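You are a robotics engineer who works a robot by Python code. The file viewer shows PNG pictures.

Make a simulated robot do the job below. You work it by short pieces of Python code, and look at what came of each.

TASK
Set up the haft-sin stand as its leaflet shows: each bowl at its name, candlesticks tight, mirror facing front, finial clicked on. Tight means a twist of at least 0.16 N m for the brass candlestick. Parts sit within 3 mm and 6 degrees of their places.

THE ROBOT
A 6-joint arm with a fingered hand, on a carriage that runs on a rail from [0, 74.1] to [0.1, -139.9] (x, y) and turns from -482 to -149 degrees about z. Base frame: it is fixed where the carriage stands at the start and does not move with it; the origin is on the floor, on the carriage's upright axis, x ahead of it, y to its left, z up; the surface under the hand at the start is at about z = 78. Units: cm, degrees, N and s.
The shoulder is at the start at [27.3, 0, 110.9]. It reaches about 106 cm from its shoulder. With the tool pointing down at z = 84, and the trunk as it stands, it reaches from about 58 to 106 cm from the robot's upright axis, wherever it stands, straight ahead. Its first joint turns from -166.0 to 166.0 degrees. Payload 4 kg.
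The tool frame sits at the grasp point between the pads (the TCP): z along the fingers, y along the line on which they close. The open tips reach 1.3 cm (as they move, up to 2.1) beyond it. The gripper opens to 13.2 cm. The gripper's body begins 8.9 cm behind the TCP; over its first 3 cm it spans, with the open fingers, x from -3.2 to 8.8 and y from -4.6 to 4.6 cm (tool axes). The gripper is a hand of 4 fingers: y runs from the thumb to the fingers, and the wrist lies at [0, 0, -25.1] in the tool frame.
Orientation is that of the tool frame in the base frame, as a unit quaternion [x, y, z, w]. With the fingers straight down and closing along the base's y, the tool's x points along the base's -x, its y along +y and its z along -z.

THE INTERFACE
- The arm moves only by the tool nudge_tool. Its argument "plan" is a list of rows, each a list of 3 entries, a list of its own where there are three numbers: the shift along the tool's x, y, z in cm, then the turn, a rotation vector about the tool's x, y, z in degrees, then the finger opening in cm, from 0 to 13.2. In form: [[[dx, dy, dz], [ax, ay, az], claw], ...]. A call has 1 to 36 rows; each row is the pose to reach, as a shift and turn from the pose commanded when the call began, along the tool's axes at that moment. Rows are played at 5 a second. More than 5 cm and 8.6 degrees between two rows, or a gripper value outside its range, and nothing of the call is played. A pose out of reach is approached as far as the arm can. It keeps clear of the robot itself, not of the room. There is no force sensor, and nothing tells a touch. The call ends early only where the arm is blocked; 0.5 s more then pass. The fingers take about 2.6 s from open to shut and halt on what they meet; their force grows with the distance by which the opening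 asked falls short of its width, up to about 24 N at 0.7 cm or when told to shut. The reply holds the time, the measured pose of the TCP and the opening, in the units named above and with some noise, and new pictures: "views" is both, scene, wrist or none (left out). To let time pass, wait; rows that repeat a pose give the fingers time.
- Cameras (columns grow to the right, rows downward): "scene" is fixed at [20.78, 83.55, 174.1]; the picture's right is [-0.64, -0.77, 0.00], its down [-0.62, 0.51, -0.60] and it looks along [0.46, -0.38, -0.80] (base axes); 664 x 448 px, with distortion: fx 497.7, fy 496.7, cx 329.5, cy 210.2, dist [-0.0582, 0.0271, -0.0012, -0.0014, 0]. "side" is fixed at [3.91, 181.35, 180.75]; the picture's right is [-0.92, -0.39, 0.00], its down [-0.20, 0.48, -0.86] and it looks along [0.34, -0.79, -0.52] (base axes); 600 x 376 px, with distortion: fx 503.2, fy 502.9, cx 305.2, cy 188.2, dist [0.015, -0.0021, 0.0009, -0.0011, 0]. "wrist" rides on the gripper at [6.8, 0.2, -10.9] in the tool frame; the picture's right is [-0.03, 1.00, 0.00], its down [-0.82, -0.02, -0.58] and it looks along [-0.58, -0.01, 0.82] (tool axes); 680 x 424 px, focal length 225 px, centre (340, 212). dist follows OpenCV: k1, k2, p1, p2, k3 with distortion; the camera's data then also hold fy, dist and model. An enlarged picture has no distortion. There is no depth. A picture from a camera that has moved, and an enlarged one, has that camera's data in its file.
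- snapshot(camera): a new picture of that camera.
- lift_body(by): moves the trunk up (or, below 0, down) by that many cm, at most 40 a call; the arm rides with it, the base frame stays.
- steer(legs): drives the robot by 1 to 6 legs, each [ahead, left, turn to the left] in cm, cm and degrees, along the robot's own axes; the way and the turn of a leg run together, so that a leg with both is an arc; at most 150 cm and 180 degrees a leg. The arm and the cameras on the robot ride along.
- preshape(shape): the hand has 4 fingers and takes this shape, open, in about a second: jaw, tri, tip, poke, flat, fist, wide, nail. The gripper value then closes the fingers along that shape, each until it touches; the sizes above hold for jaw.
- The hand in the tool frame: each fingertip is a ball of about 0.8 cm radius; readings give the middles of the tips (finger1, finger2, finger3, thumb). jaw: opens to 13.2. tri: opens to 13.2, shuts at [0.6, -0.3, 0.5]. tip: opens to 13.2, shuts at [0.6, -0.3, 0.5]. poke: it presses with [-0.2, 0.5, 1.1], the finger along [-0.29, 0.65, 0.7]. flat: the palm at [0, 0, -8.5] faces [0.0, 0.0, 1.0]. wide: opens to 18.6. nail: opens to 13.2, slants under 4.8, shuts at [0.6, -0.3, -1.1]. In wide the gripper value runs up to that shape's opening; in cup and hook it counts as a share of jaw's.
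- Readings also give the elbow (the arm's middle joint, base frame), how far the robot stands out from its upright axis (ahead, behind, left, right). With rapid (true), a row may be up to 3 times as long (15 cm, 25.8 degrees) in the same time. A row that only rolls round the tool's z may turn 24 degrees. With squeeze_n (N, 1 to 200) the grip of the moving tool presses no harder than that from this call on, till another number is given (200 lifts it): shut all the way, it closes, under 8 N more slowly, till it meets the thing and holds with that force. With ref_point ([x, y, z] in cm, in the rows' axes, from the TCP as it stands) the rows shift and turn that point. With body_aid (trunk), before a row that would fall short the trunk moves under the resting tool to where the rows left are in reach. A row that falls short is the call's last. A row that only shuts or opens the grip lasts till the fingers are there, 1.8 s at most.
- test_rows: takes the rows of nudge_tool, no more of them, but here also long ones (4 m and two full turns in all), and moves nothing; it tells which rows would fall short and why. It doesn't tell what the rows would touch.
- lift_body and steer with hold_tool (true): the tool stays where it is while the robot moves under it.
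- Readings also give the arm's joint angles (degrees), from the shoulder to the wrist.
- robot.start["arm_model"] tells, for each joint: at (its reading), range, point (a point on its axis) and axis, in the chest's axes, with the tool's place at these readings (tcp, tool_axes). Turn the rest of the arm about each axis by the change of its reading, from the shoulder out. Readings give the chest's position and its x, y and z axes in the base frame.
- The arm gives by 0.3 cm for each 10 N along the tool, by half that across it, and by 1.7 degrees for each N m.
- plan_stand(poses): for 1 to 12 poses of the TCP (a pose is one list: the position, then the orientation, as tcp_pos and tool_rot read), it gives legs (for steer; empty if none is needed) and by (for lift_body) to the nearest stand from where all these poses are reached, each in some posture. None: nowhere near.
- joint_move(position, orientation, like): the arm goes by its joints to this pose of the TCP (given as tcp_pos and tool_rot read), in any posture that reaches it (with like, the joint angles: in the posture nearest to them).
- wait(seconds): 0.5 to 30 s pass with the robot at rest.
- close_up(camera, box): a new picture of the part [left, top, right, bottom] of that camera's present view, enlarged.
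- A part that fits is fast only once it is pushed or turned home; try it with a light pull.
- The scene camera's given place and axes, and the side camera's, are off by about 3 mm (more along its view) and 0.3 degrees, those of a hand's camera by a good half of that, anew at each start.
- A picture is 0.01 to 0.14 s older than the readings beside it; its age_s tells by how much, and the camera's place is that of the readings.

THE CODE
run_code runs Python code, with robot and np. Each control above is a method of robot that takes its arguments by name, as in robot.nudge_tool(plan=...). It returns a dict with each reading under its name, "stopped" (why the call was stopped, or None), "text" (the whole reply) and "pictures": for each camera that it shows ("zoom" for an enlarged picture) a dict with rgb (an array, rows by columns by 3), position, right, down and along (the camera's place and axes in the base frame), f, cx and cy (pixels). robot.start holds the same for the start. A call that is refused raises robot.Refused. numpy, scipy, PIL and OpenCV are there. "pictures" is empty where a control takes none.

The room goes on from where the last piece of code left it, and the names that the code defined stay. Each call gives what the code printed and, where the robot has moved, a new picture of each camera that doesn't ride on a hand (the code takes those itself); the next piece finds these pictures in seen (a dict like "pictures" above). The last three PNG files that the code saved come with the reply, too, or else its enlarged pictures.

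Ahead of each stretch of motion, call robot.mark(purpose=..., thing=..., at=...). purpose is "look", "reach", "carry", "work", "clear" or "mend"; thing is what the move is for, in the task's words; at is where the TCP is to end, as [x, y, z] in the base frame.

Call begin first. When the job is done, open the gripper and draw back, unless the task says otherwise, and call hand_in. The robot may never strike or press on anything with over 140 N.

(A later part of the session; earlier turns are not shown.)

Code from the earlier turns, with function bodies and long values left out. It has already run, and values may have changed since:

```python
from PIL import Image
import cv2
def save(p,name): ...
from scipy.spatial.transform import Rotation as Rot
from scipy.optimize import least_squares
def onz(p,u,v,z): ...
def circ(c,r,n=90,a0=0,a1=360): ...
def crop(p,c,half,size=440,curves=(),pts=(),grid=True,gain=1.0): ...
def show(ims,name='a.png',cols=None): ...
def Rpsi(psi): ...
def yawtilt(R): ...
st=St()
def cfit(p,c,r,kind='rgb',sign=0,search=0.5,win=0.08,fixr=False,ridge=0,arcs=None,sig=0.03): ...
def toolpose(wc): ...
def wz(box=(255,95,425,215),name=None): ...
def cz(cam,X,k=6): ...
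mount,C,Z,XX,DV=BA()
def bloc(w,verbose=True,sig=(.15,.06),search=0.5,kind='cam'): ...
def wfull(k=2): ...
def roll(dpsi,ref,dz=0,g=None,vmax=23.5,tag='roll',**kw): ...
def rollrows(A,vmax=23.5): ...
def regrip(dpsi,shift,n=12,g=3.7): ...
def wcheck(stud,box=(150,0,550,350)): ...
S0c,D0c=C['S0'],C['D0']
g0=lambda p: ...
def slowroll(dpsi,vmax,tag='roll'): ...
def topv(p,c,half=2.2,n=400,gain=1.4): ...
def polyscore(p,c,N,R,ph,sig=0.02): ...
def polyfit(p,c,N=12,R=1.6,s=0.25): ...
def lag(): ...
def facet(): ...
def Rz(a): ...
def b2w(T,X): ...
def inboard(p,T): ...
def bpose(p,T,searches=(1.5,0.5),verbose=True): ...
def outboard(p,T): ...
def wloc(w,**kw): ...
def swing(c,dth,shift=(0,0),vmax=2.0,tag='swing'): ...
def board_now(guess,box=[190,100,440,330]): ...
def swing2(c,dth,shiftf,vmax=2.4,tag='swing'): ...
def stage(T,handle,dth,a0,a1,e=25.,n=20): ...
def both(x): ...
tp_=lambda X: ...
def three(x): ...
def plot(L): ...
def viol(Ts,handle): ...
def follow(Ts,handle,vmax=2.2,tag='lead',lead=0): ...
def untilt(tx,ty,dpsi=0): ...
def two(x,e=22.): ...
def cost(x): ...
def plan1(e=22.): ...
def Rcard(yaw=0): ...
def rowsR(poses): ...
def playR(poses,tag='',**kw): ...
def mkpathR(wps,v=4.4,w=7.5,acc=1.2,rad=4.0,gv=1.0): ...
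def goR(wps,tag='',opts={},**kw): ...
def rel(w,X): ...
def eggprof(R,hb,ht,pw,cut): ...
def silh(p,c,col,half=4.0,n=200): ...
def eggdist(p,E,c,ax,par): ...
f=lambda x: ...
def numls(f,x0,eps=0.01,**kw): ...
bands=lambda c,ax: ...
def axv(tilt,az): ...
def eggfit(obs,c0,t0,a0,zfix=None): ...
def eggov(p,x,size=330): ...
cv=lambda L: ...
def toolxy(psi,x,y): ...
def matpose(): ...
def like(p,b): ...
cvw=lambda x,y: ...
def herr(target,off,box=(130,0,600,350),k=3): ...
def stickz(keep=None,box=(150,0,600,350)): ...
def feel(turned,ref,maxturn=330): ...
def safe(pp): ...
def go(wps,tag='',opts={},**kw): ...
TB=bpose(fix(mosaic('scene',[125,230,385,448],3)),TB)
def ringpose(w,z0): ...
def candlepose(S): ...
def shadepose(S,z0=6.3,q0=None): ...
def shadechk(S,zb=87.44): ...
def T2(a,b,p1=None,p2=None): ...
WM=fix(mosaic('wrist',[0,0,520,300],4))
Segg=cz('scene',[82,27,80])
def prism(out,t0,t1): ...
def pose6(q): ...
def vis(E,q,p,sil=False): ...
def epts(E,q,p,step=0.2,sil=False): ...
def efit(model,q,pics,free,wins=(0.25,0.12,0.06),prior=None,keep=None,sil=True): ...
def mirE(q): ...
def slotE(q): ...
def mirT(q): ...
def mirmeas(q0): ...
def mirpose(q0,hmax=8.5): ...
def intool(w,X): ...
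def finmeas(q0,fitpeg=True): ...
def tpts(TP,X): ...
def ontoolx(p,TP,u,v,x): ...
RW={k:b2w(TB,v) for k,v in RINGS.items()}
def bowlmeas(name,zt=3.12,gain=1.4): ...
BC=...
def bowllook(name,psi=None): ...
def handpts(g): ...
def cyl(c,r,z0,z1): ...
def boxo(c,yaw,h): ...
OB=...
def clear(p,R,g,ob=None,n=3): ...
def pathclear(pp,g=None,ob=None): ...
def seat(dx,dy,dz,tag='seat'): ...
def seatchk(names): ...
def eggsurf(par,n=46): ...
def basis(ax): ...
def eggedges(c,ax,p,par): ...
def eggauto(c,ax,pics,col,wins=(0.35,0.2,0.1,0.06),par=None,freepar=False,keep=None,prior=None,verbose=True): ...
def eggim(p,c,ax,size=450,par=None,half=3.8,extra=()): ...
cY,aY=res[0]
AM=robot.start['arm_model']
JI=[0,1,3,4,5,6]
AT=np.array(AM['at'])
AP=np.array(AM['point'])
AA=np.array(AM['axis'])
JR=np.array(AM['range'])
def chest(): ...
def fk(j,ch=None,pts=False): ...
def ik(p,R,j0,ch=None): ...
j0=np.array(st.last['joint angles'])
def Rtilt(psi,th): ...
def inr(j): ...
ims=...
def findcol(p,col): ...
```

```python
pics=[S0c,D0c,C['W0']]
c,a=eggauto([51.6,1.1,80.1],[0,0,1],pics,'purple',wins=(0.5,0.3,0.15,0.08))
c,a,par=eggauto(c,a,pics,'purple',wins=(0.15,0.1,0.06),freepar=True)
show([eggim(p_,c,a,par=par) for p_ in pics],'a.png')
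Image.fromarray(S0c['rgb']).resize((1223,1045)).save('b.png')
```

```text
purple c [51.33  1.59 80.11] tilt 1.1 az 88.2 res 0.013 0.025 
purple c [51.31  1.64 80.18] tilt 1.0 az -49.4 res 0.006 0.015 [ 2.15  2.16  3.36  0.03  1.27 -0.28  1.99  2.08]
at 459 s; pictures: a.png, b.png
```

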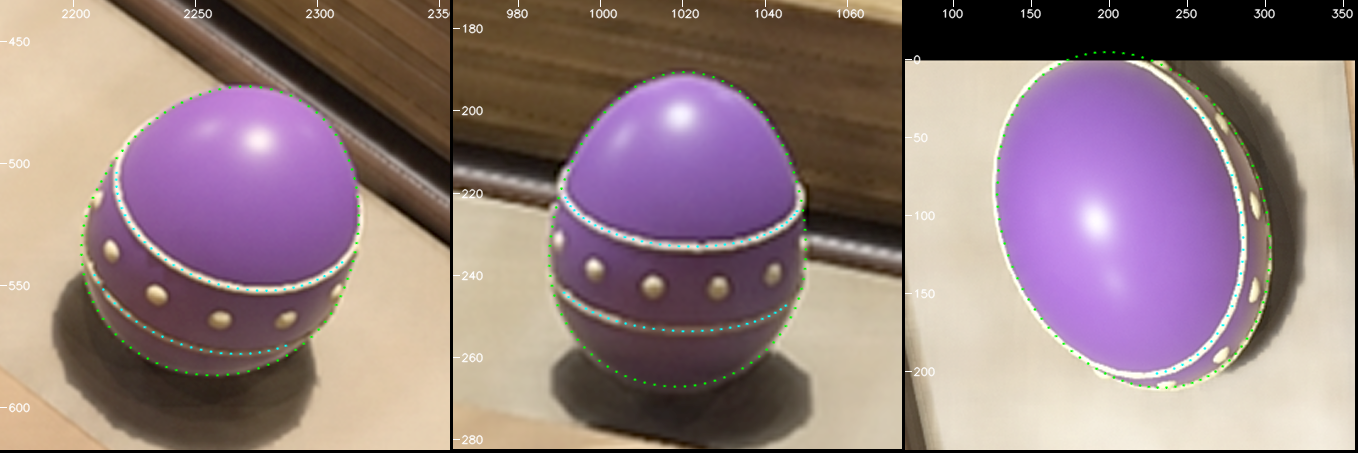

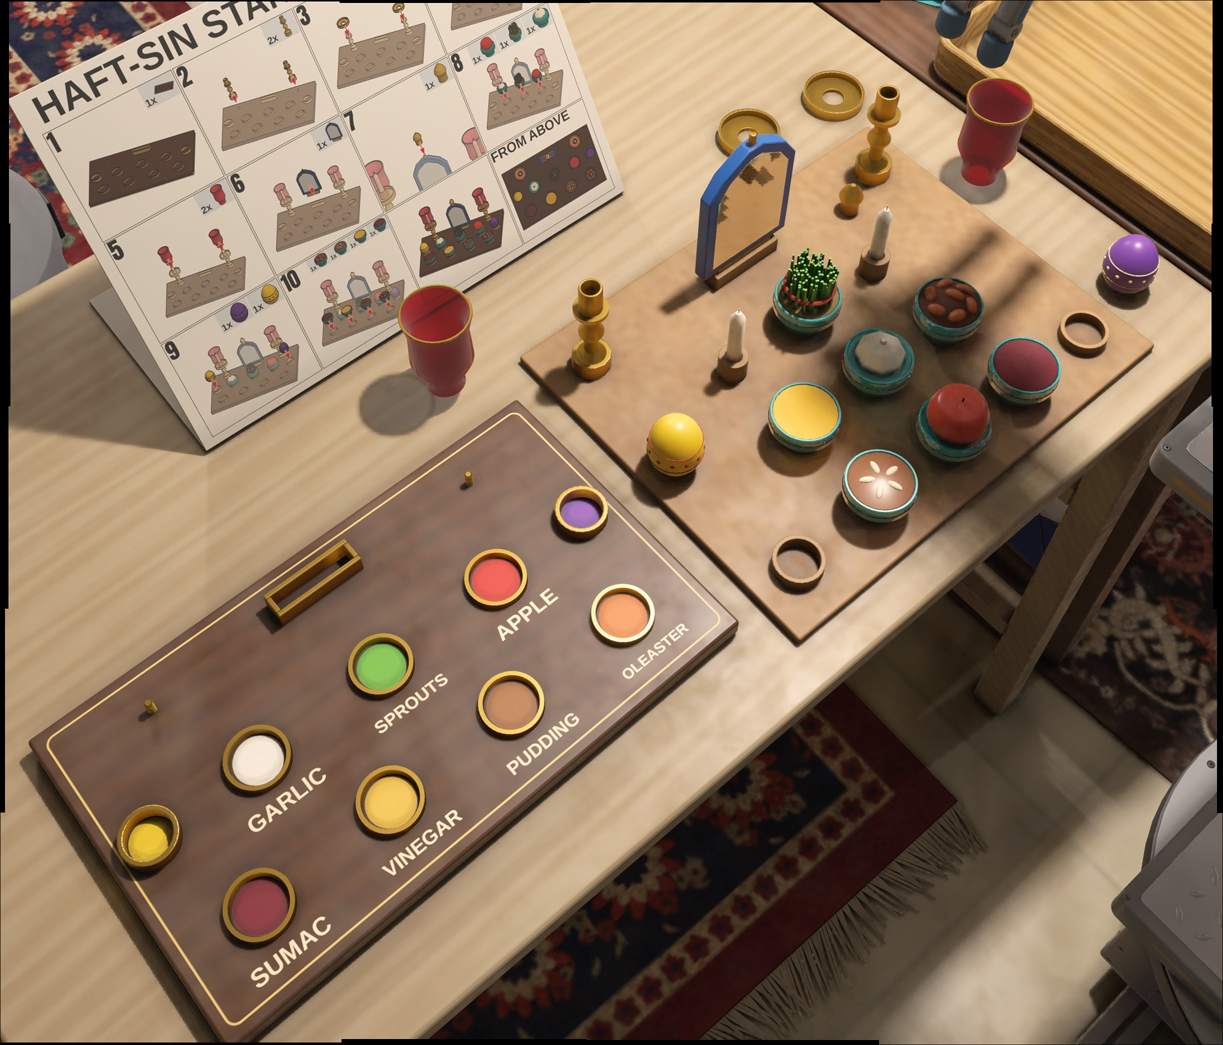

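```python
EP=np.array([2.14,2.15,3.38,0.03,1.34,-0.19,1.97,2.09])
cY,aY=eggauto(cY,aY,[WM,Segg],'yellow',wins=(0.15,0.1,0.06))
def egggrasp(c,a,phi,h0,l0,up=(0,0,1)):
    l=np.array(up,float)-a*(a@np.array(up,float)); l/=np.linalg.norm(l); ph=np.radians(phi)
    P=np.cos(ph)*a+np.sin(ph)*l; x=-np.sin(ph)*a+np.cos(ph)*l; z=-P
    R=Rot.from_matrix(np.c_[x,np.cross(z,x),z]); return c+h0*a+l0*l+0.5*P,R,P
Tg,Rg,Pg=egggrasp(cY,aY,62,0.85,0.48)
print(Tg.round(2),yawtilt(Rg),'tips',(Rg.apply([[1.8,3.1,.5],[-1.8,3.1,.5],[-1.8,-3.1,.5],[1.8,-3.1,.5]])+Tg).round(2))
OB2=dict(OB); OB2.update(table=lambda X:X[:,2]-77.96,mat=boxo(np.array([60.8,22.8,78.36]),-0.85,np.array([16,20,0.4])),holder=boxo(np.array([72.8,22.5,79.5]),-1,np.array([1.1,3.5,0.8])),
    board=boxo(b2w(TB,[61.6,68.85,78.85]),4.45,np.array([12.4,20.2,0.89])),leaf=boxo(np.array([98,47,88]),0,np.array([9,21,12])),ringY=cyl(RW['yellow'],1.95,79,80.9),ringS=cyl(RW['sumac'],2.22,79,80.3))
print('pick',clear(Tg,Rg,4.6,OB2,4))
cR=np.r_[RW['yellow'][:2],82.25]
for az in(180,170,160):
    Tp,Rp,Pp=egggrasp(cR,np.array([0,0,1.]),62,0.85,0.48,up=(np.cos(np.radians(az)),np.sin(np.radians(az)),0))
    print(az,Tp.round(2),clear(Tp,Rp,3.3,OB2,4),clear(Tp,Rp,4.8,OB2,4),ik(Tp,Rp,[-11,61,0,102,-100,59,70])[0].round())
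def jpath(pp):
    j=np.array(st.last['joint angles'],float); o=[]
    for p,R,g in pp: j,e=ik(p,R,j); o.append(np.r_[j,e])
    return np.array(o)
p=st.p.copy()
wpsY=[([p[0],p[1],93],st.R,5.6,3.0),([62,60,97],Rtilt(-32,-6),5.2),([75,32,95],Rtilt(-75,-30),4.6),(Tg+7*Pg,Rg,4.6,3.0),(Tg+2.0*Pg,Rg,4.6,1.6)]
pp=mkpathR(wpsY,rad=[3,8,6,3]); print(len(pp),pathclear(pp,ob=OB2)); J=jpath(pp); print(J[::3].round(1))
print(robot.test_rows(plan=rowsR(pp[:36]))['text'])
```

```text
yellow c [81.79 27.3  79.96] tilt 107.6 az -94.1 res 0.015 0.031 
[81.7  25.99 80.51] (np.float64(-94.10780902295397), array([ 2.934, 40.85 ])) tips [[84.91 27.38 81.44]
 [84.73 24.87 78.87]
 [78.54 25.31 78.87]
 [78.72 27.83 81.44]]
pick [(0.06, 'table'), (0.25, 'mat'), (1.76, 'leaf'), (1.82, 'holder')]
180 [61.18 87.25 83.33] [(0.18, 'ringY'), (0.92, 'board'), (1.75, 'garlic'), (1.81, 'garlicB')] [(0.78, 'ringY'), (0.92, 'board'), (1.11, 'garlic'), (1.26, 'garlicB')] [ -12.   59.    0.  103. -104.   56.   70.]
170 [61.19 87.41 83.33] [(0.18, 'ringY'), (0.92, 'board'), (1.72, 'ringS'), (2.22, 'garlicB')] [(0.78, 'ringY'), (0.92, 'board'), (1.68, 'garlic'), (1.69, 'ringS')] [-13.  61.   0.  95. -90.  59.  63.]
160 [61.23 87.57 83.33] [(0.18, 'ringY'), (0.92, 'board'), (1.57, 'ringS'), (2.44, 'garlicB')] [(0.78, 'ringY'), (0.92, 'board'), (1.42, 'ringS'), (1.97, 'garlicB')] [-14.  64.   0.  87. -78.  64.  57.]
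24 [(-0.09, 'shadeR'), (0.44, 'garlicB'), (1.18, 'shadeL'), (1.22, 'sprouts')]
[[ 11.9  49.7   0.   90.7   0.   39.5 -47.5   0. ]
 [ 12.1  42.5   0.   90.5   0.1  47.  -47.3   0. ]
 [ 22.5  32.4   0.  103.    4.3  46.7 -42.    0. ]
 [ 39.2  29.3   0.  107.3  12.4  49.  -44.4   0. ]
 [ 56.8  36.    0.   98.7  21.5  57.8 -49.    0. ]
 [ 70.5  46.8   0.   83.9  28.4  68.8 -46.7   0. ]
 [ 78.3  59.1   0.   70.8  36.5  74.4 -45.7   0. ]
 [ 80.9  68.6   0.   62.1  42.5  76.1 -44.2   0. ]]
every row is in reach
fingertips at the last pose, as now bent (base frame): [[85.5, 26.0, 82.8], [85.3, 23.5, 80.3], [78.1, 24.0, 80.3], [78.3, 26.6, 82.9]]
at 459 s; pictures: scene, side
```

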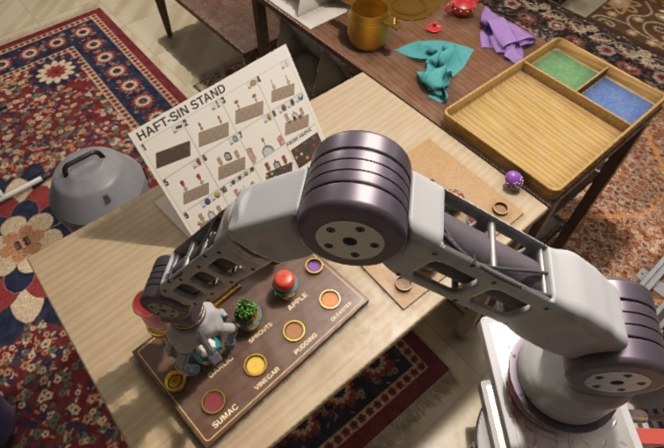

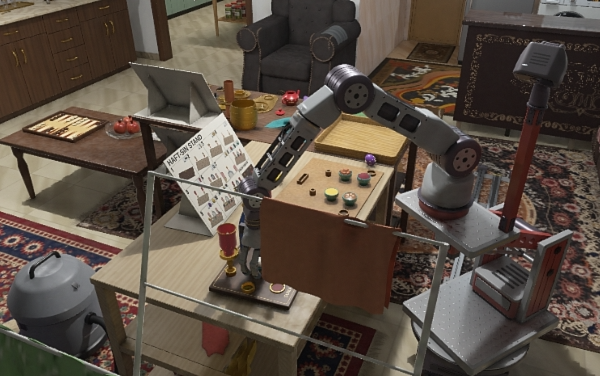

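```python
Tg,Rg,Pg=egggrasp(cY,aY,62,0.85,0.55)
wpsY=[([p[0],p[1],94],st.R,5.6,3.0),([61,52,97],Rtilt(-35,-8),5.2),([75,28,94],Rtilt(-78,-32),4.8),(Tg+7*Pg,Rg,4.8,3.0),(Tg+2.0*Pg,Rg,4.8,1.6)]
pp=mkpathR(wpsY,rad=[3,8,6,3]); pc=pathclear(pp[3:],ob=OB2); print(len(pp),pc); assert pc[0][0]>0.8
robot.mark(purpose='reach',thing='yellow egg',at=Tg.tolist())
playR(pp,'to yellow egg')
w=wz((265,70,415,230)); s=cz('scene',cY); d=cz('side',cY)
c1,a1=eggauto(cY,aY,[w],'yellow',wins=(0.3,0.15,0.08),prior=(cY,np.array([1,1,1])))
print('in tool',intool(w,c1).round(2),toolpose(w)[1].inv().apply(a1).round(3),'plan',Rg.inv().apply(cY-st.p).round(2),Rg.inv().apply(aY).round(3))
show([eggim(w,c1,a1,600,half=6),eggim(s,cY,aY,600,half=6),eggim(d,cY,aY,600,half=6)],'a.png')
```

```text
25 [(1.26, 'mat'), (1.53, 'table'), (1.7, 'shadeL'), (2.31, 'leaf')]
to yellow egg t 464.0 tcp [81.83, 24.64, 82.11] err [0.234 0.095 0.138] rot err [-0.08  0.06 -0.  ] gap 4.87 [79.6, 69.5, 0.0, 62.9, 43.5, 74.0, -44.6] 
yellow c [81.71 27.4  79.87] tilt 107.0 az -94.8 res 0.017 0.039 
in tool [ 0.49 -0.1   3.55] [-0.879 -0.012 -0.477] plan [ 0.49 -0.    3.38] [-0.883 -0.    -0.469]
at 464 s; pictures: scene, side, a.png
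```

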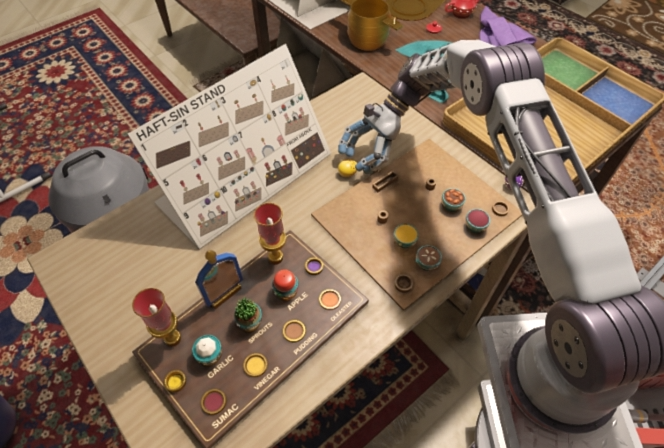

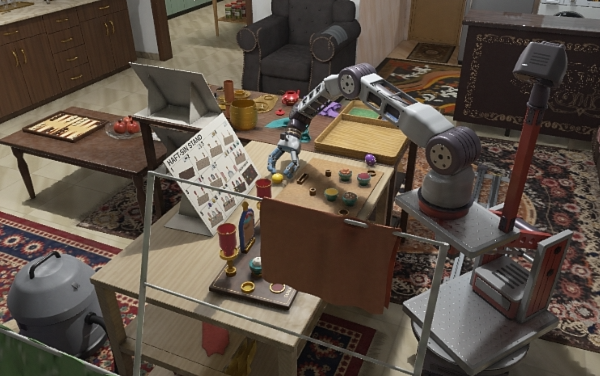

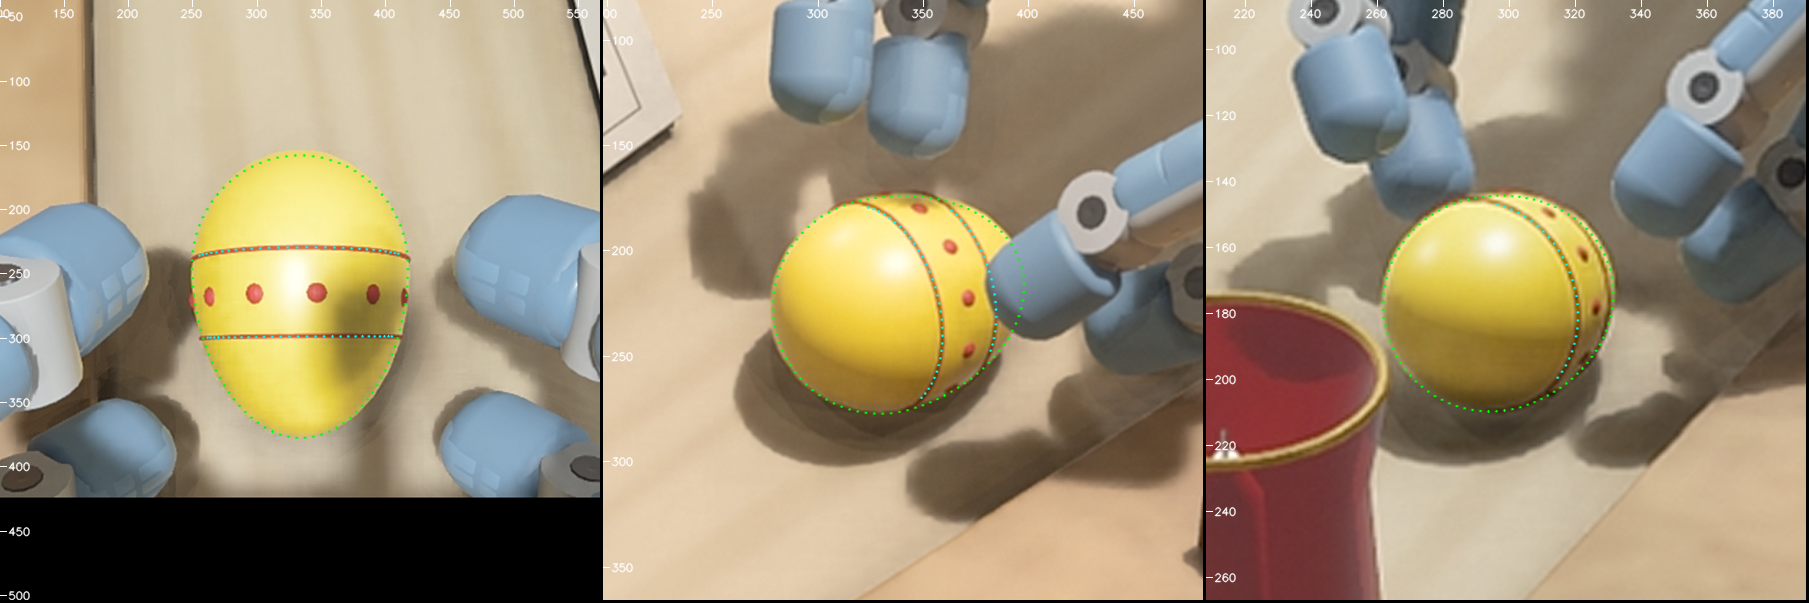

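```python
t=st.p+Rg.apply([0,-0.1,2.05])
goR([(t,Rg,4.4,0.8)],'around egg')
playR([(st.p,st.R,0.0)],'grip egg',squeeze_n=6); print(st.last['fingertips'])
def egginhand(col,ct,at,fixed=True,tag=''):
    w=wz((265,70,415,250)); tp,tR=toolpose(w); c0=tp+tR.apply(ct); a0=tR.apply(at)
    c1,a1=eggauto(c0,a0,[w],col,wins=(0.3,0.15,0.08),prior=(c0,np.array([1,1,1])))
    ct=intool(w,c1); at=tR.inv().apply(a1); print('in tool',ct.round(2),at.round(3),'phi %.1f side %.1f'%(np.degrees(np.arctan2(-at[0],-at[2])),np.degrees(np.arcsin(at[1]))))
    s=cz('scene',c1); d=cz('side',c1)
    show([eggim(w,c1,a1,600,half=5),eggim(s,c1,a1,600,half=6),eggim(d,c1,a1,600,half=6)],'a.png')
    return ct,at,c1,a1,w,s,d
ctY,atY,c1,a1,w,s,d=egginhand('yellow',[0.49,0,1.45],[-0.88,0,-0.475])
```

```text
around egg t 464.9 tcp [81.72, 26.21, 80.74] err [0.119 0.197 0.202] rot err [-0.16 -0.01 -0.03] gap 4.36 [78.5, 70.0, 0.0, 64.3, 44.5, 72.1, -45.4] 
grip egg t 466.3 tcp [81.73, 26.17, 80.76] err [0.129 0.157 0.222] rot err [-0.16 -0.01 -0.03] gap 2.23 [78.5, 70.0, 0.0, 64.2, 44.5, 72.2, -45.4] 
[[1.83, 2.05, 0.45], [-1.77, 2.04, 0.63], [-1.76, -2.01, 0.48], [1.84, -1.84, 0.47]]
yellow c [81.88 27.39 80.04] tilt 106.9 az -95.7 res 0.015 0.027 
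in tool [0.42 0.13 1.37] [-0.878 -0.028 -0.479] phi 61.4 side -1.6
at 466 s; pictures: scene, side, a.png
```

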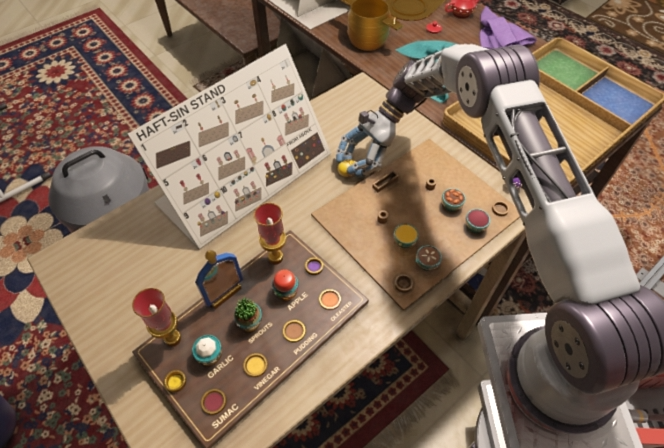

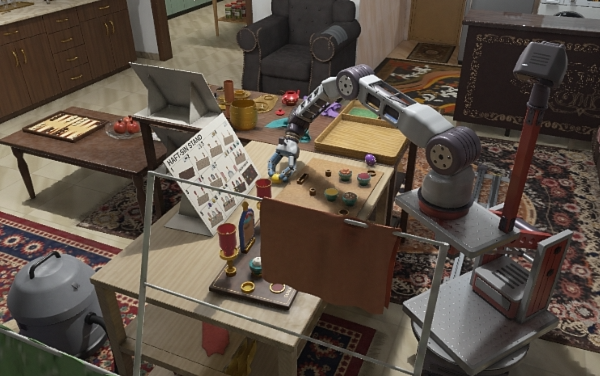

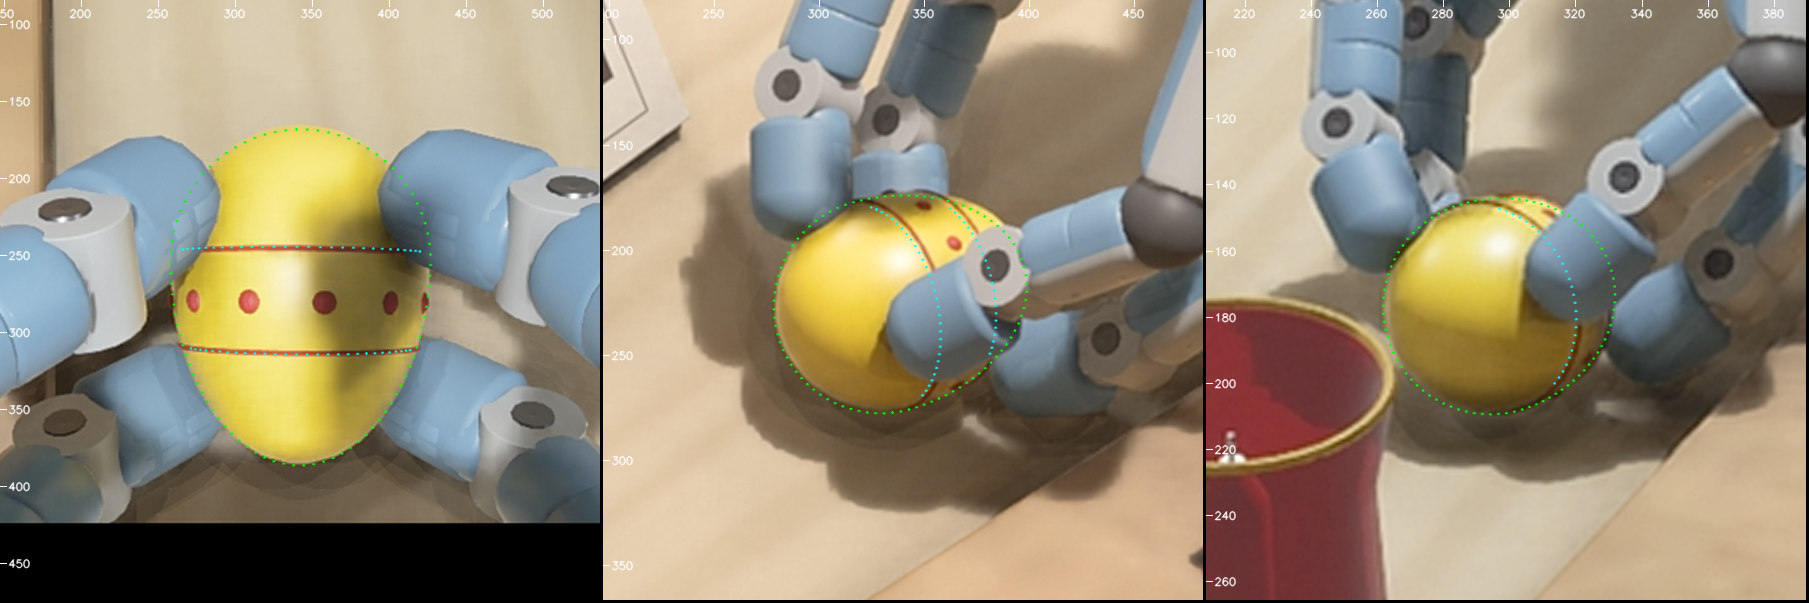

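```python
robot.mark(purpose='carry',thing='yellow egg',at=[61.2,87.4,83.3])
goR([(st.p+[0,0,1.1],Rg,0.0,0.35)],'lift egg'); print(st.last['fingertips'])
ctY,atY,c1,a1,w,s,d=egginhand('yellow',ctY,atY)
```

```text
lift egg t 467.4 tcp [81.78, 26.02, 81.61] err [ 0.179  0.007 -0.028] rot err [-0.16 -0.01 -0.03] gap 2.05 [78.5, 69.1, 0.0, 64.8, 44.4, 72.5, -45.1] 
[[1.87, 1.99, 0.49], [-1.74, 2.12, 0.5], [-1.76, -2.01, 0.48], [1.89, -1.72, 0.66]]
yellow c [81.89 27.24 80.99] tilt 104.1 az -96.3 res 0.011 0.029 
in tool [0.39 0.1  1.4 ] [-0.853 -0.036 -0.521] phi 58.6 side -2.1
at 467 s; pictures: scene, side, a.png
```

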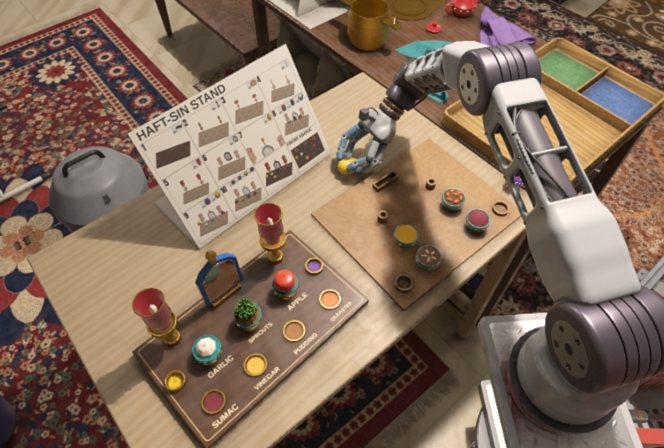

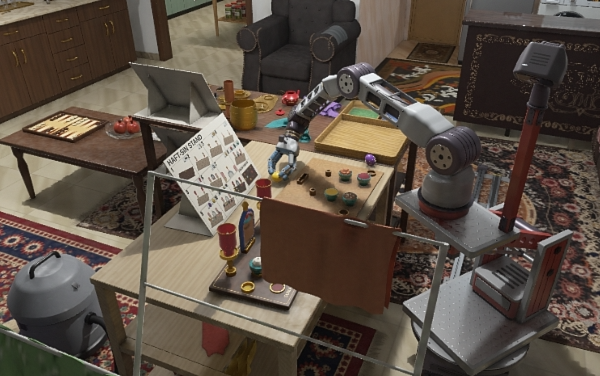

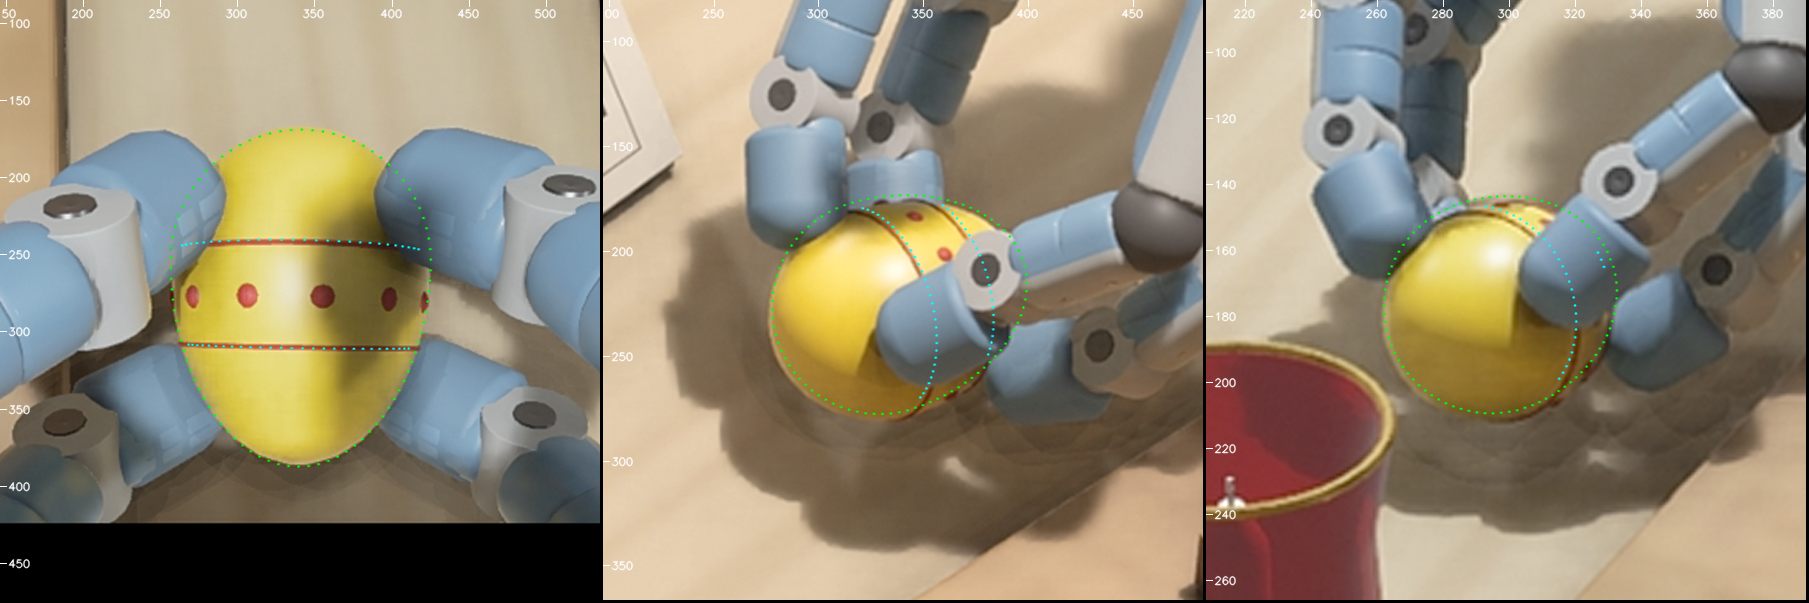

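```python
w0=w
r=robot.wait(seconds=1.5); st.last=r; print(r['fingertips'],r['finger_gap'])
ctY,atY,c1,a1,w,s,d=egginhand('yellow',ctY,atY)
```

```text
[[1.87, 1.99, 0.49], [-1.74, 2.12, 0.5], [-1.76, -2.01, 0.48], [1.89, -1.72, 0.66]] 2.05
yellow c [81.92 27.29 80.97] tilt 104.2 az -96.3 res 0.012 0.030 
in tool [0.39 0.09 1.41] [-0.853 -0.038 -0.521] phi 58.6 side -2.2
at 469 s; pictures: scene, side, a.png
```

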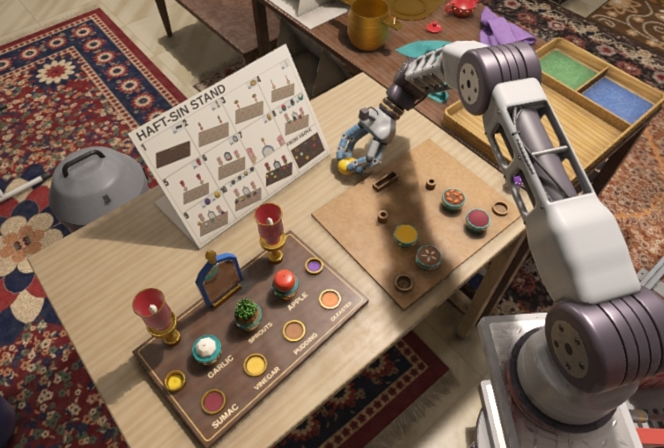

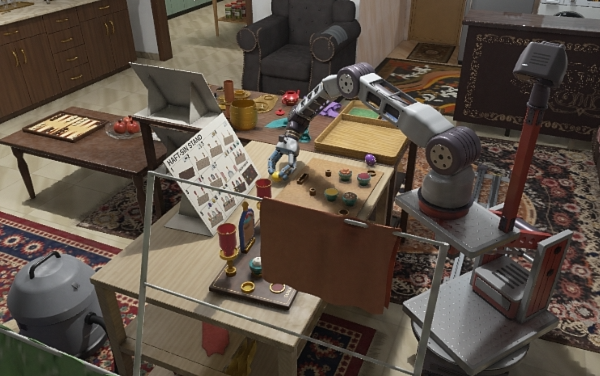

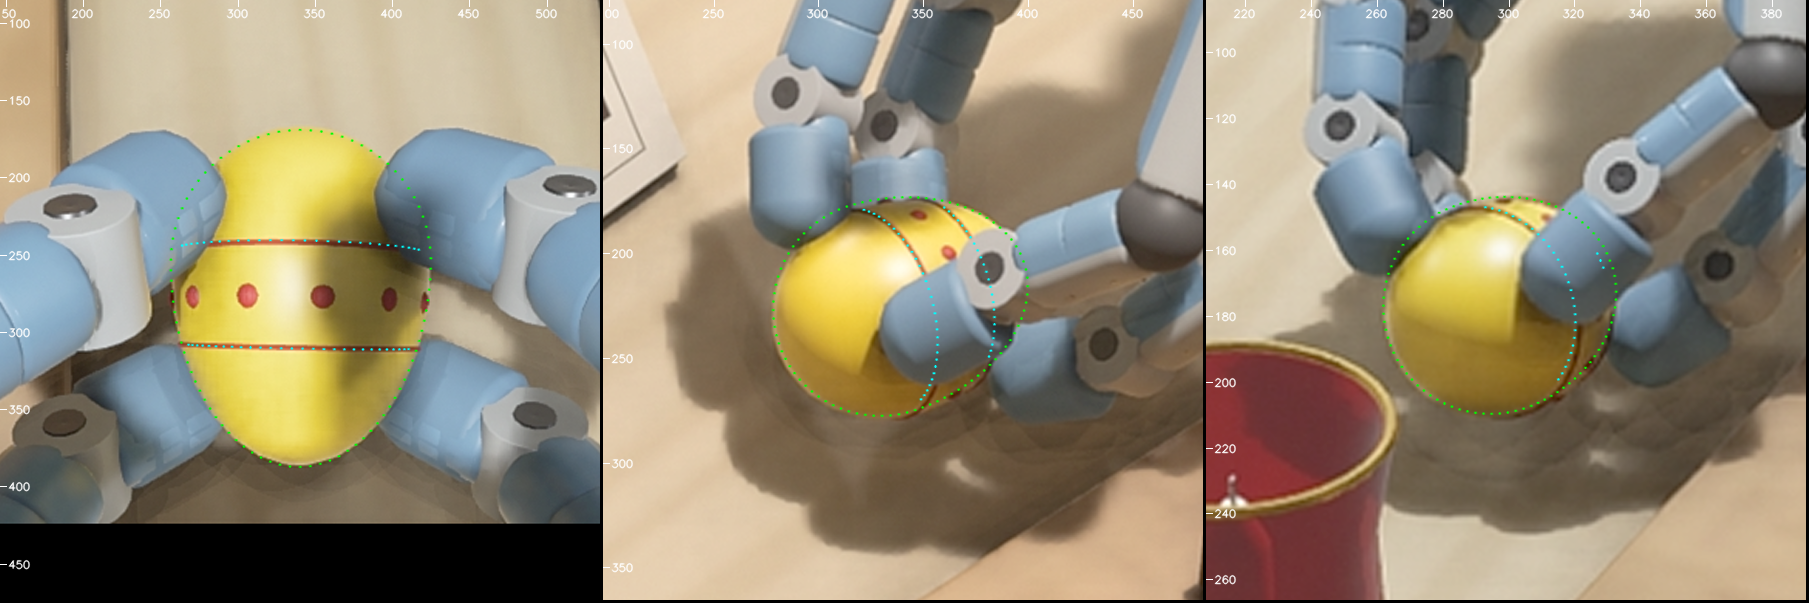

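```python
def eggplace(at,az):
    """tool rotation that stands the egg upright with the palm toward azimuth az"""
    zt=np.array([0,0,-1.]); l=zt-at*(at@zt); l/=np.linalg.norm(l); A=np.c_[at,l,np.cross(at,l)]
    L=np.array([np.cos(np.radians(az)),np.sin(np.radians(az)),0]); Z=np.array([0,0,1.]); B=np.c_[Z,L,np.cross(Z,L)]
    return Rot.from_matrix(B@A.T)
RpY=eggplace(atY,172); print(yawtilt(RpY))
def wp(c,R,ct,v=None,g=0.0): return (np.array(c)-R.apply(ct),R,g)+((v,) if v else ())
def slerp(a,b,t): return a*Rot.from_rotvec((a.inv()*b).as_rotvec()*t)
print(np.degrees((Rg.inv()*RpY).magnitude()))
OB2['vinegar']=cyl(BC['vinegar'],2.7,78,82.1); OB2['socket']=cyl([65.2,30.6],1.3,78,81.3)
cE=st.p+st.R.apply(ctY); cR=np.r_[RW['yellow'][:2],82.25]
wps=[wp([cE[0],cE[1],86.0],Rg,ctY,1.2),wp([66,39,88],slerp(Rg,RpY,0.27),ctY,2.6),wp([54,51,88],slerp(Rg,RpY,0.5),ctY,2.6),wp([53,78,88],slerp(Rg,RpY,0.9),ctY,2.8),wp([55,87.5,88],RpY,ctY,2.4),wp(cR+[-0.1,0,5.0],RpY,ctY,1.8),wp(cR+[-0.1,0,1.0],RpY,ctY,1.0)]
pp=mkpathR(wps,rad=[2.5,6,8,6,4,2.5],acc=0.7,w=5.5); print(len(pp),pathclear(pp[4:],g=2.3,ob=OB2)); J=jpath(pp); print(J[::4].round(1)); print(np.abs(np.diff(J[:,:7],axis=0)).max(0).round(1))
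E=np.array([p+R.apply(ctY) for p,R,g in pp]); print({k:round(float(f(E[6:-3]).min()-2.2),1) for k,f in OB2.items()})
print(robot.test_rows(plan=rowsR(pp[::2]+[pp[-1]]))['text'])
```

```text
(np.float64(-5.469992887984863), array([48.443, -6.808]))
128.61872867335933
40 [(0.77, 'ringY'), (1.86, 'board'), (2.58, 'garlic'), (2.73, 'garlicB')]
[[  78.6   68.2    0.    65.6   44.3   72.7  -45.1    0. ]
 [  77.8   60.1    0.    74.2   43.4   70.1  -47.2    0. ]
 [  72.6   44.8    0.   101.4   45.    49.7  -63.9    0. ]
 [  63.8   31.9    0.   124.4   55.7   28.7  -83.1    0. ]
 [  47.7   23.7    0.   141.8  109.5   11.  -135.8    0. ]
 [  19.9   23.7    0.   146.4  220.3   18.3 -234.3    0. ]
 [  -2.6   31.6    0.   136.1  258.    33.9 -266.1    0. ]
 [ -15.    41.9    0.   120.5  272.3   48.8 -286.4    0. ]
 [ -17.4   50.8    0.   104.4  275.    56.9 -301.5    0. ]
 [ -12.3   54.9    0.    99.   271.    55.1 -303.4    0. ]]
[ 7.4  4.1  0.   7.3 35.   5.4 32.7]
{'shadeR': 11.8, 'shadeL': 4.2, 'stickR': 12.5, 'stickL': 4.8, 'mirror': 13.2, 'finial': 16.0, 'sprouts': 5.9, 'sproutsB': 6.8, 'apple': 6.1, 'appleB': 7.1, 'garlic': 3.9, 'garlicB': 3.7, 'table': 5.6, 'mat': 5.7, 'holder': 6.4, 'board': 3.8, 'leaf': 10.2, 'ringY': 2.7, 'ringS': 5.5, 'vinegar': 8.7, 'socket': 6.4}
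would fall short: row 10, 11, 12, 13, 14, 15, 16, 17, 18, 19, 20, 21 (row 10: joint 3, 6 at its end (1 is at the shoulder); short by 1.8 cm and 4.0 degrees; another posture of the arm reaches the last pose; with body_aid the robot looks for a place from which the rows are in reach)
fingertips at the last pose, as now bent (base frame): [[60.8, 89.4, 82.4], [62.7, 89.4, 85.5], [62.2, 85.3, 85.6], [60.4, 85.7, 82.4]]
at 469 s; pictures: scene, side
```

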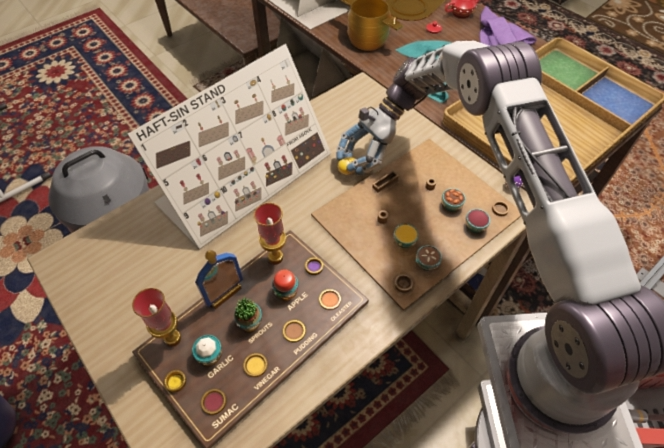

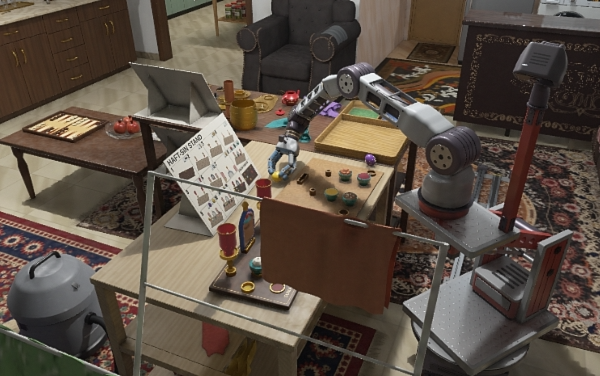

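```python
wps=[wp([cE[0],cE[1],86.0],Rg,ctY,1.2),wp([67,38,88],Rtilt(-78,-20),ctY,2.6),wp([55,51,88],Rtilt(-60,2),ctY,2.6),wp([53.5,73,88],Rtilt(-35,32),ctY,2.8),wp([55,87.3,88],RpY,ctY,2.4),wp(cR+[-0.1,0,5.0],RpY,ctY,1.8),wp(cR+[-0.1,0,1.0],RpY,ctY,1.0)]
pp=mkpathR(wps,rad=[2.5,6,8,6,3.5,2.5],acc=0.8,w=6.5); print(len(pp),pathclear(pp[4:],g=2.3,ob=OB2)); J=jpath(pp); print(J[::4].round(1)); print(np.abs(np.diff(J[:,:7],axis=0)).max(0).round(1))
E=np.array([p+R.apply(ctY) for p,R,g in pp]); print({k:round(float(f(E[6:-3]).min()-2.2),1) for k,f in OB2.items()})
print(robot.test_rows(plan=rowsR(pp[::2]+[pp[-1]]))['text'])
W_=np.array([fk(j[:7],pts=True)[2][4] for j in J]); print(W_[::4].round(0))
```

```text
40 [(0.77, 'ringY'), (1.86, 'board'), (2.58, 'garlic'), (2.73, 'garlicB')]
[[ 78.6  68.1   0.   65.6  44.3  72.7 -45.1   0. ]
 [ 77.3  59.8   0.   74.   41.7  70.4 -45.1   0. ]
 [ 69.6  45.1   0.   97.5  33.1  53.5 -47.    0. ]
 [ 58.   33.9   0.  115.5  23.2  37.7 -40.3   0. ]
 [ 40.8  27.1   0.  127.8   4.9  24.9 -18.7   0. ]
 [ 18.3  27.3   0.  128.8 -30.8  24.7  24.8   0. ]
 [ -0.3  34.2   0.  119.7 -49.2  37.2  45.6   0. ]
 [-12.7  42.8   0.  110.8 -66.8  48.9  54.9   0. ]
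 [-17.4  50.6   0.  104.2 -83.9  56.8  57.8   0. ]
 [-12.3  54.9   0.   99.1 -89.   55.1  56.5   0. ]]
[ 5.8  4.   0.   6.5  9.5  4.3 11.6]
{'shadeR': 11.4, 'shadeL': 4.2, 'stickR': 12.1, 'stickL': 4.8, 'mirror': 13.2, 'finial': 15.5, 'sprouts': 5.4, 'sproutsB': 6.4, 'apple': 5.3, 'appleB': 6.5, 'garlic': 3.9, 'garlicB': 3.8, 'table': 5.7, 'mat': 5.8, 'holder': 6.6, 'board': 3.9, 'leaf': 11.0, 'ringY': 2.7, 'ringS': 5.5, 'vinegar': 8.7, 'socket': 6.4}
every row is in reach
fingertips at the last pose, as now bent (base frame): [[60.8, 89.4, 82.4], [62.7, 89.4, 85.5], [62.2, 85.3, 85.6], [60.4, 85.7, 82.4]]
[[ 80.   8. 100.]
 [ 79.  11. 106.]
 [ 73.  22. 111.]
 [ 66.  34. 114.]
 [ 58.  47. 114.]
 [ 51.  62. 114.]
 [ 44.  76. 112.]
 [ 37.  86. 107.]
 [ 34.  90. 102.]
 [ 40.  90. 100.]]
at 469 s; pictures: scene, side
```

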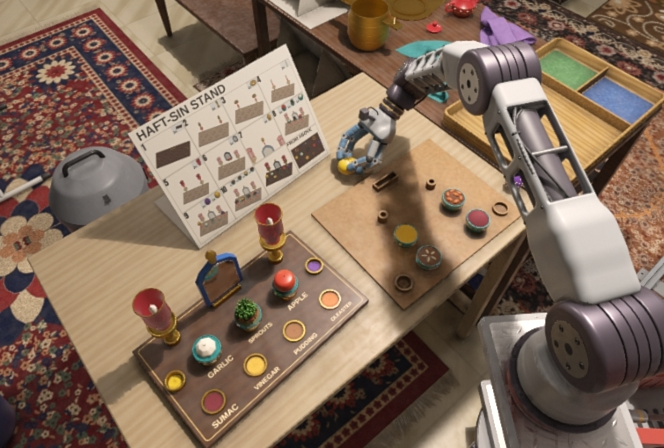

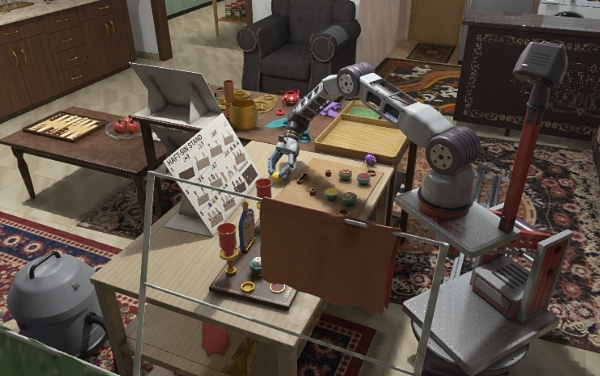

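```python
wps=[wp([cE[0],cE[1],86.0],Rg,ctY,1.4),wp([67,38,88],Rtilt(-78,-20),ctY,3.0),wp([55.5,51,88],Rtilt(-60,2),ctY,3.0),wp([54,73,88.5],Rtilt(-35,32),ctY,3.0),wp([56.5,86.5,88.5],Rtilt(-12,54),ctY,2.6),wp(cR+[-0.1,0,5.0],RpY,ctY,2.0),wp(cR+[-0.1,0,1.0],RpY,ctY,1.2)]
pp=mkpathR(wps,rad=[2.5,6,8,6,3.5,2.5],acc=0.8,w=7.0); pc=pathclear(pp[4:-3],g=2.3,ob=OB2); print(len(pp),pc); assert pc[0][0]>1.5 and len(pp)<=36
assert robot.test_rows(plan=rowsR(pp))['text'].startswith('every row')
playR(pp,'carry yellow egg'); print(st.last['fingertips'])
ctY,atY,c1,a1,w,s,d=egginhand('yellow',ctY,atY)
save(wfull(2),'b.png')
```

```text
35 [(3.63, 'garlic'), (3.69, 'ringY'), (3.73, 'garlicB'), (4.05, 'apple')]
carry yellow egg t 476.3 tcp [61.07, 87.36, 84.31] err [ 0.072  0.043 -0.007] rot err [ 0.01 -0.05 -0.04] gap 2.2 [-12.2, 58.0, 0.0, 97.9, -90.6, 55.1, 59.0] 
[[1.83, 1.94, 0.44], [-1.74, 2.12, 0.5], [-1.76, -2.01, 0.48], [1.91, -1.74, 0.48]]
yellow c [62.05 87.25 83.3 ] tilt 0.5 az 137.4 res 0.011 0.027 
in tool [0.28 0.1  1.59] [-0.851 -0.031 -0.524] phi 58.4 side -1.8
at 476 s; pictures: scene, side, a.png, b.png
```

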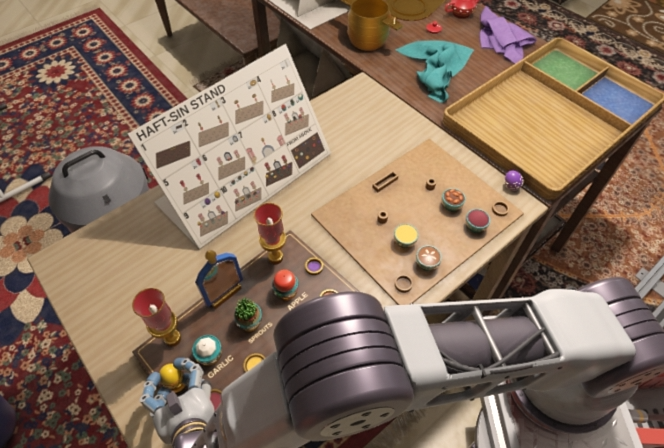

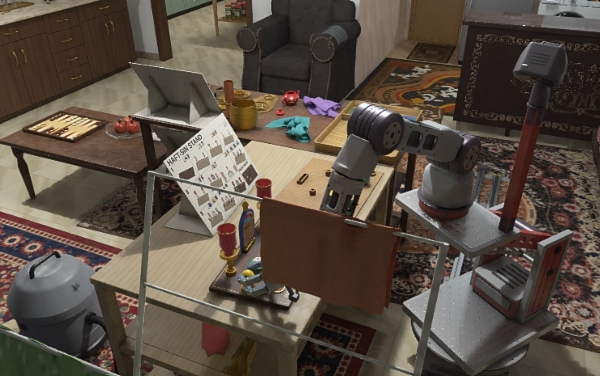

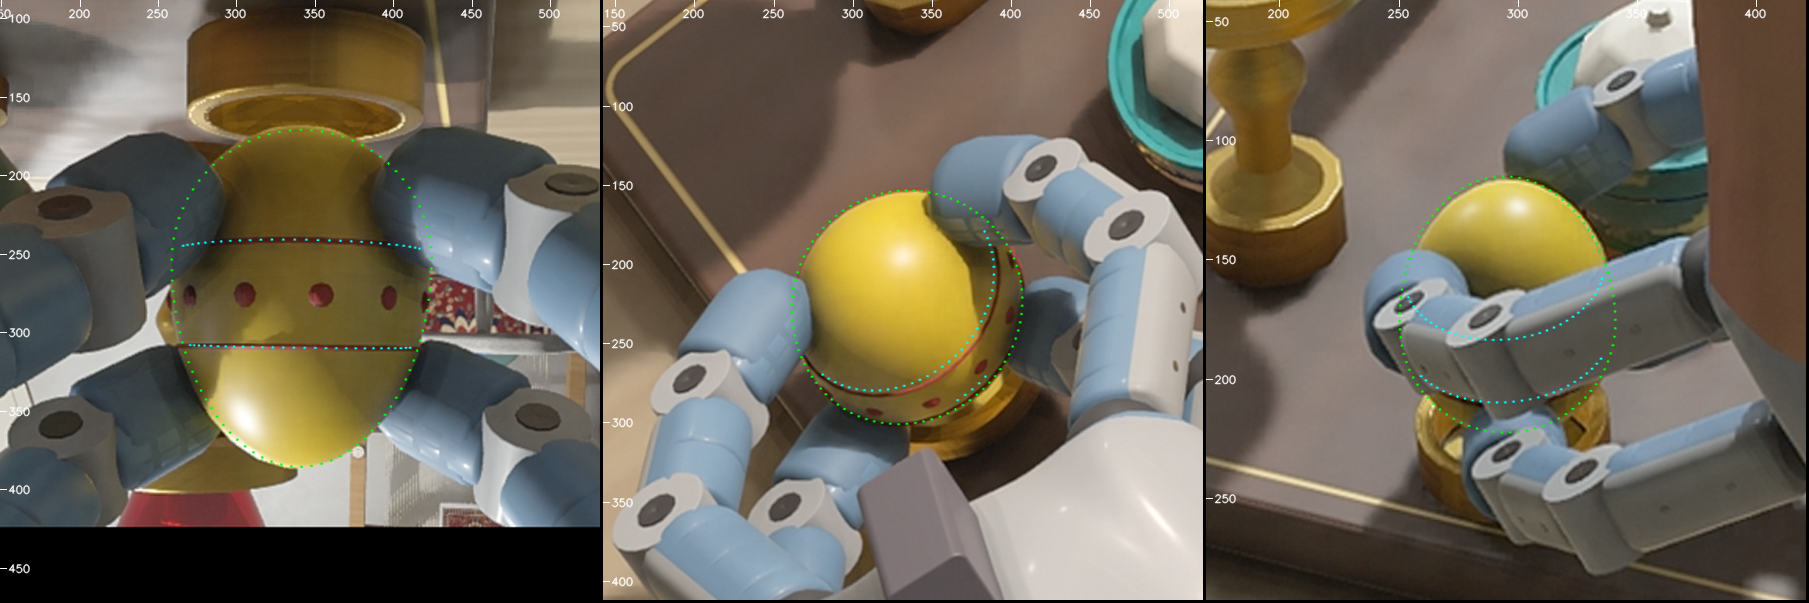

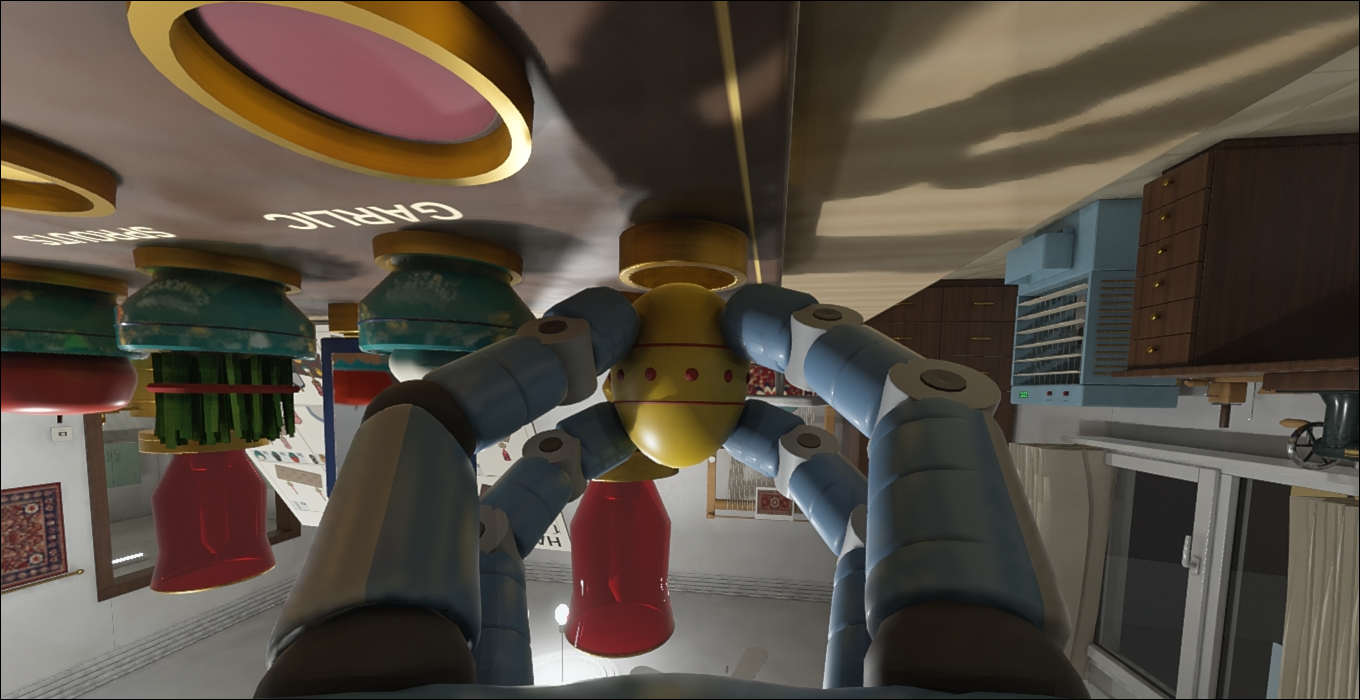

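```python
c2,a2=eggauto(c1,a1,[w,s],'yellow',wins=(0.2,0.1,0.06))
c3,a3=eggauto(c1,a1,[w,s,d],'yellow',wins=(0.2,0.1,0.06))
Ry=RW['yellow']; print(Ry)
for zt in(80.85,80.95,81.05):
    print(zt,cfit(w,np.r_[Ry[:2],zt],1.93,kind='rgb',search=0.2,arcs=[(90,270)]))
rg=[circ(np.r_[Ry[:2],80.9],1.95,70),circ(np.r_[Ry[:2],80.9],1.62,70),circ(np.r_[Ry[:2],79.74],1.95,40,90,270)]
show([crop(w,np.r_[Ry[:2],81],110,800,curves=rg,gain=1.5),eggim(s,c2,a2,700,extra=rg[:1])],'a.png')
```

```text
yellow c [61.97 87.22 83.37] tilt 3.2 az 169.6 res 0.013 0.031 
yellow c [61.94 87.25 83.32] tilt 1.6 az 167.1 res 0.014 0.042 
[62.098 87.252 80.85 ]
80.85 (array([62.217, 87.182, 80.85 ]), np.float64(1.9048918584916312), 0.029578111923951798)
80.95 (array([61.81 , 87.235, 80.95 ]), np.float64(1.8479435553210222), 0.02974744739222248)
81.05 (array([61.74 , 87.028, 81.05 ]), np.float64(1.8290179822110495), 0.018512589159959125)
at 476 s; pictures: a.png
```

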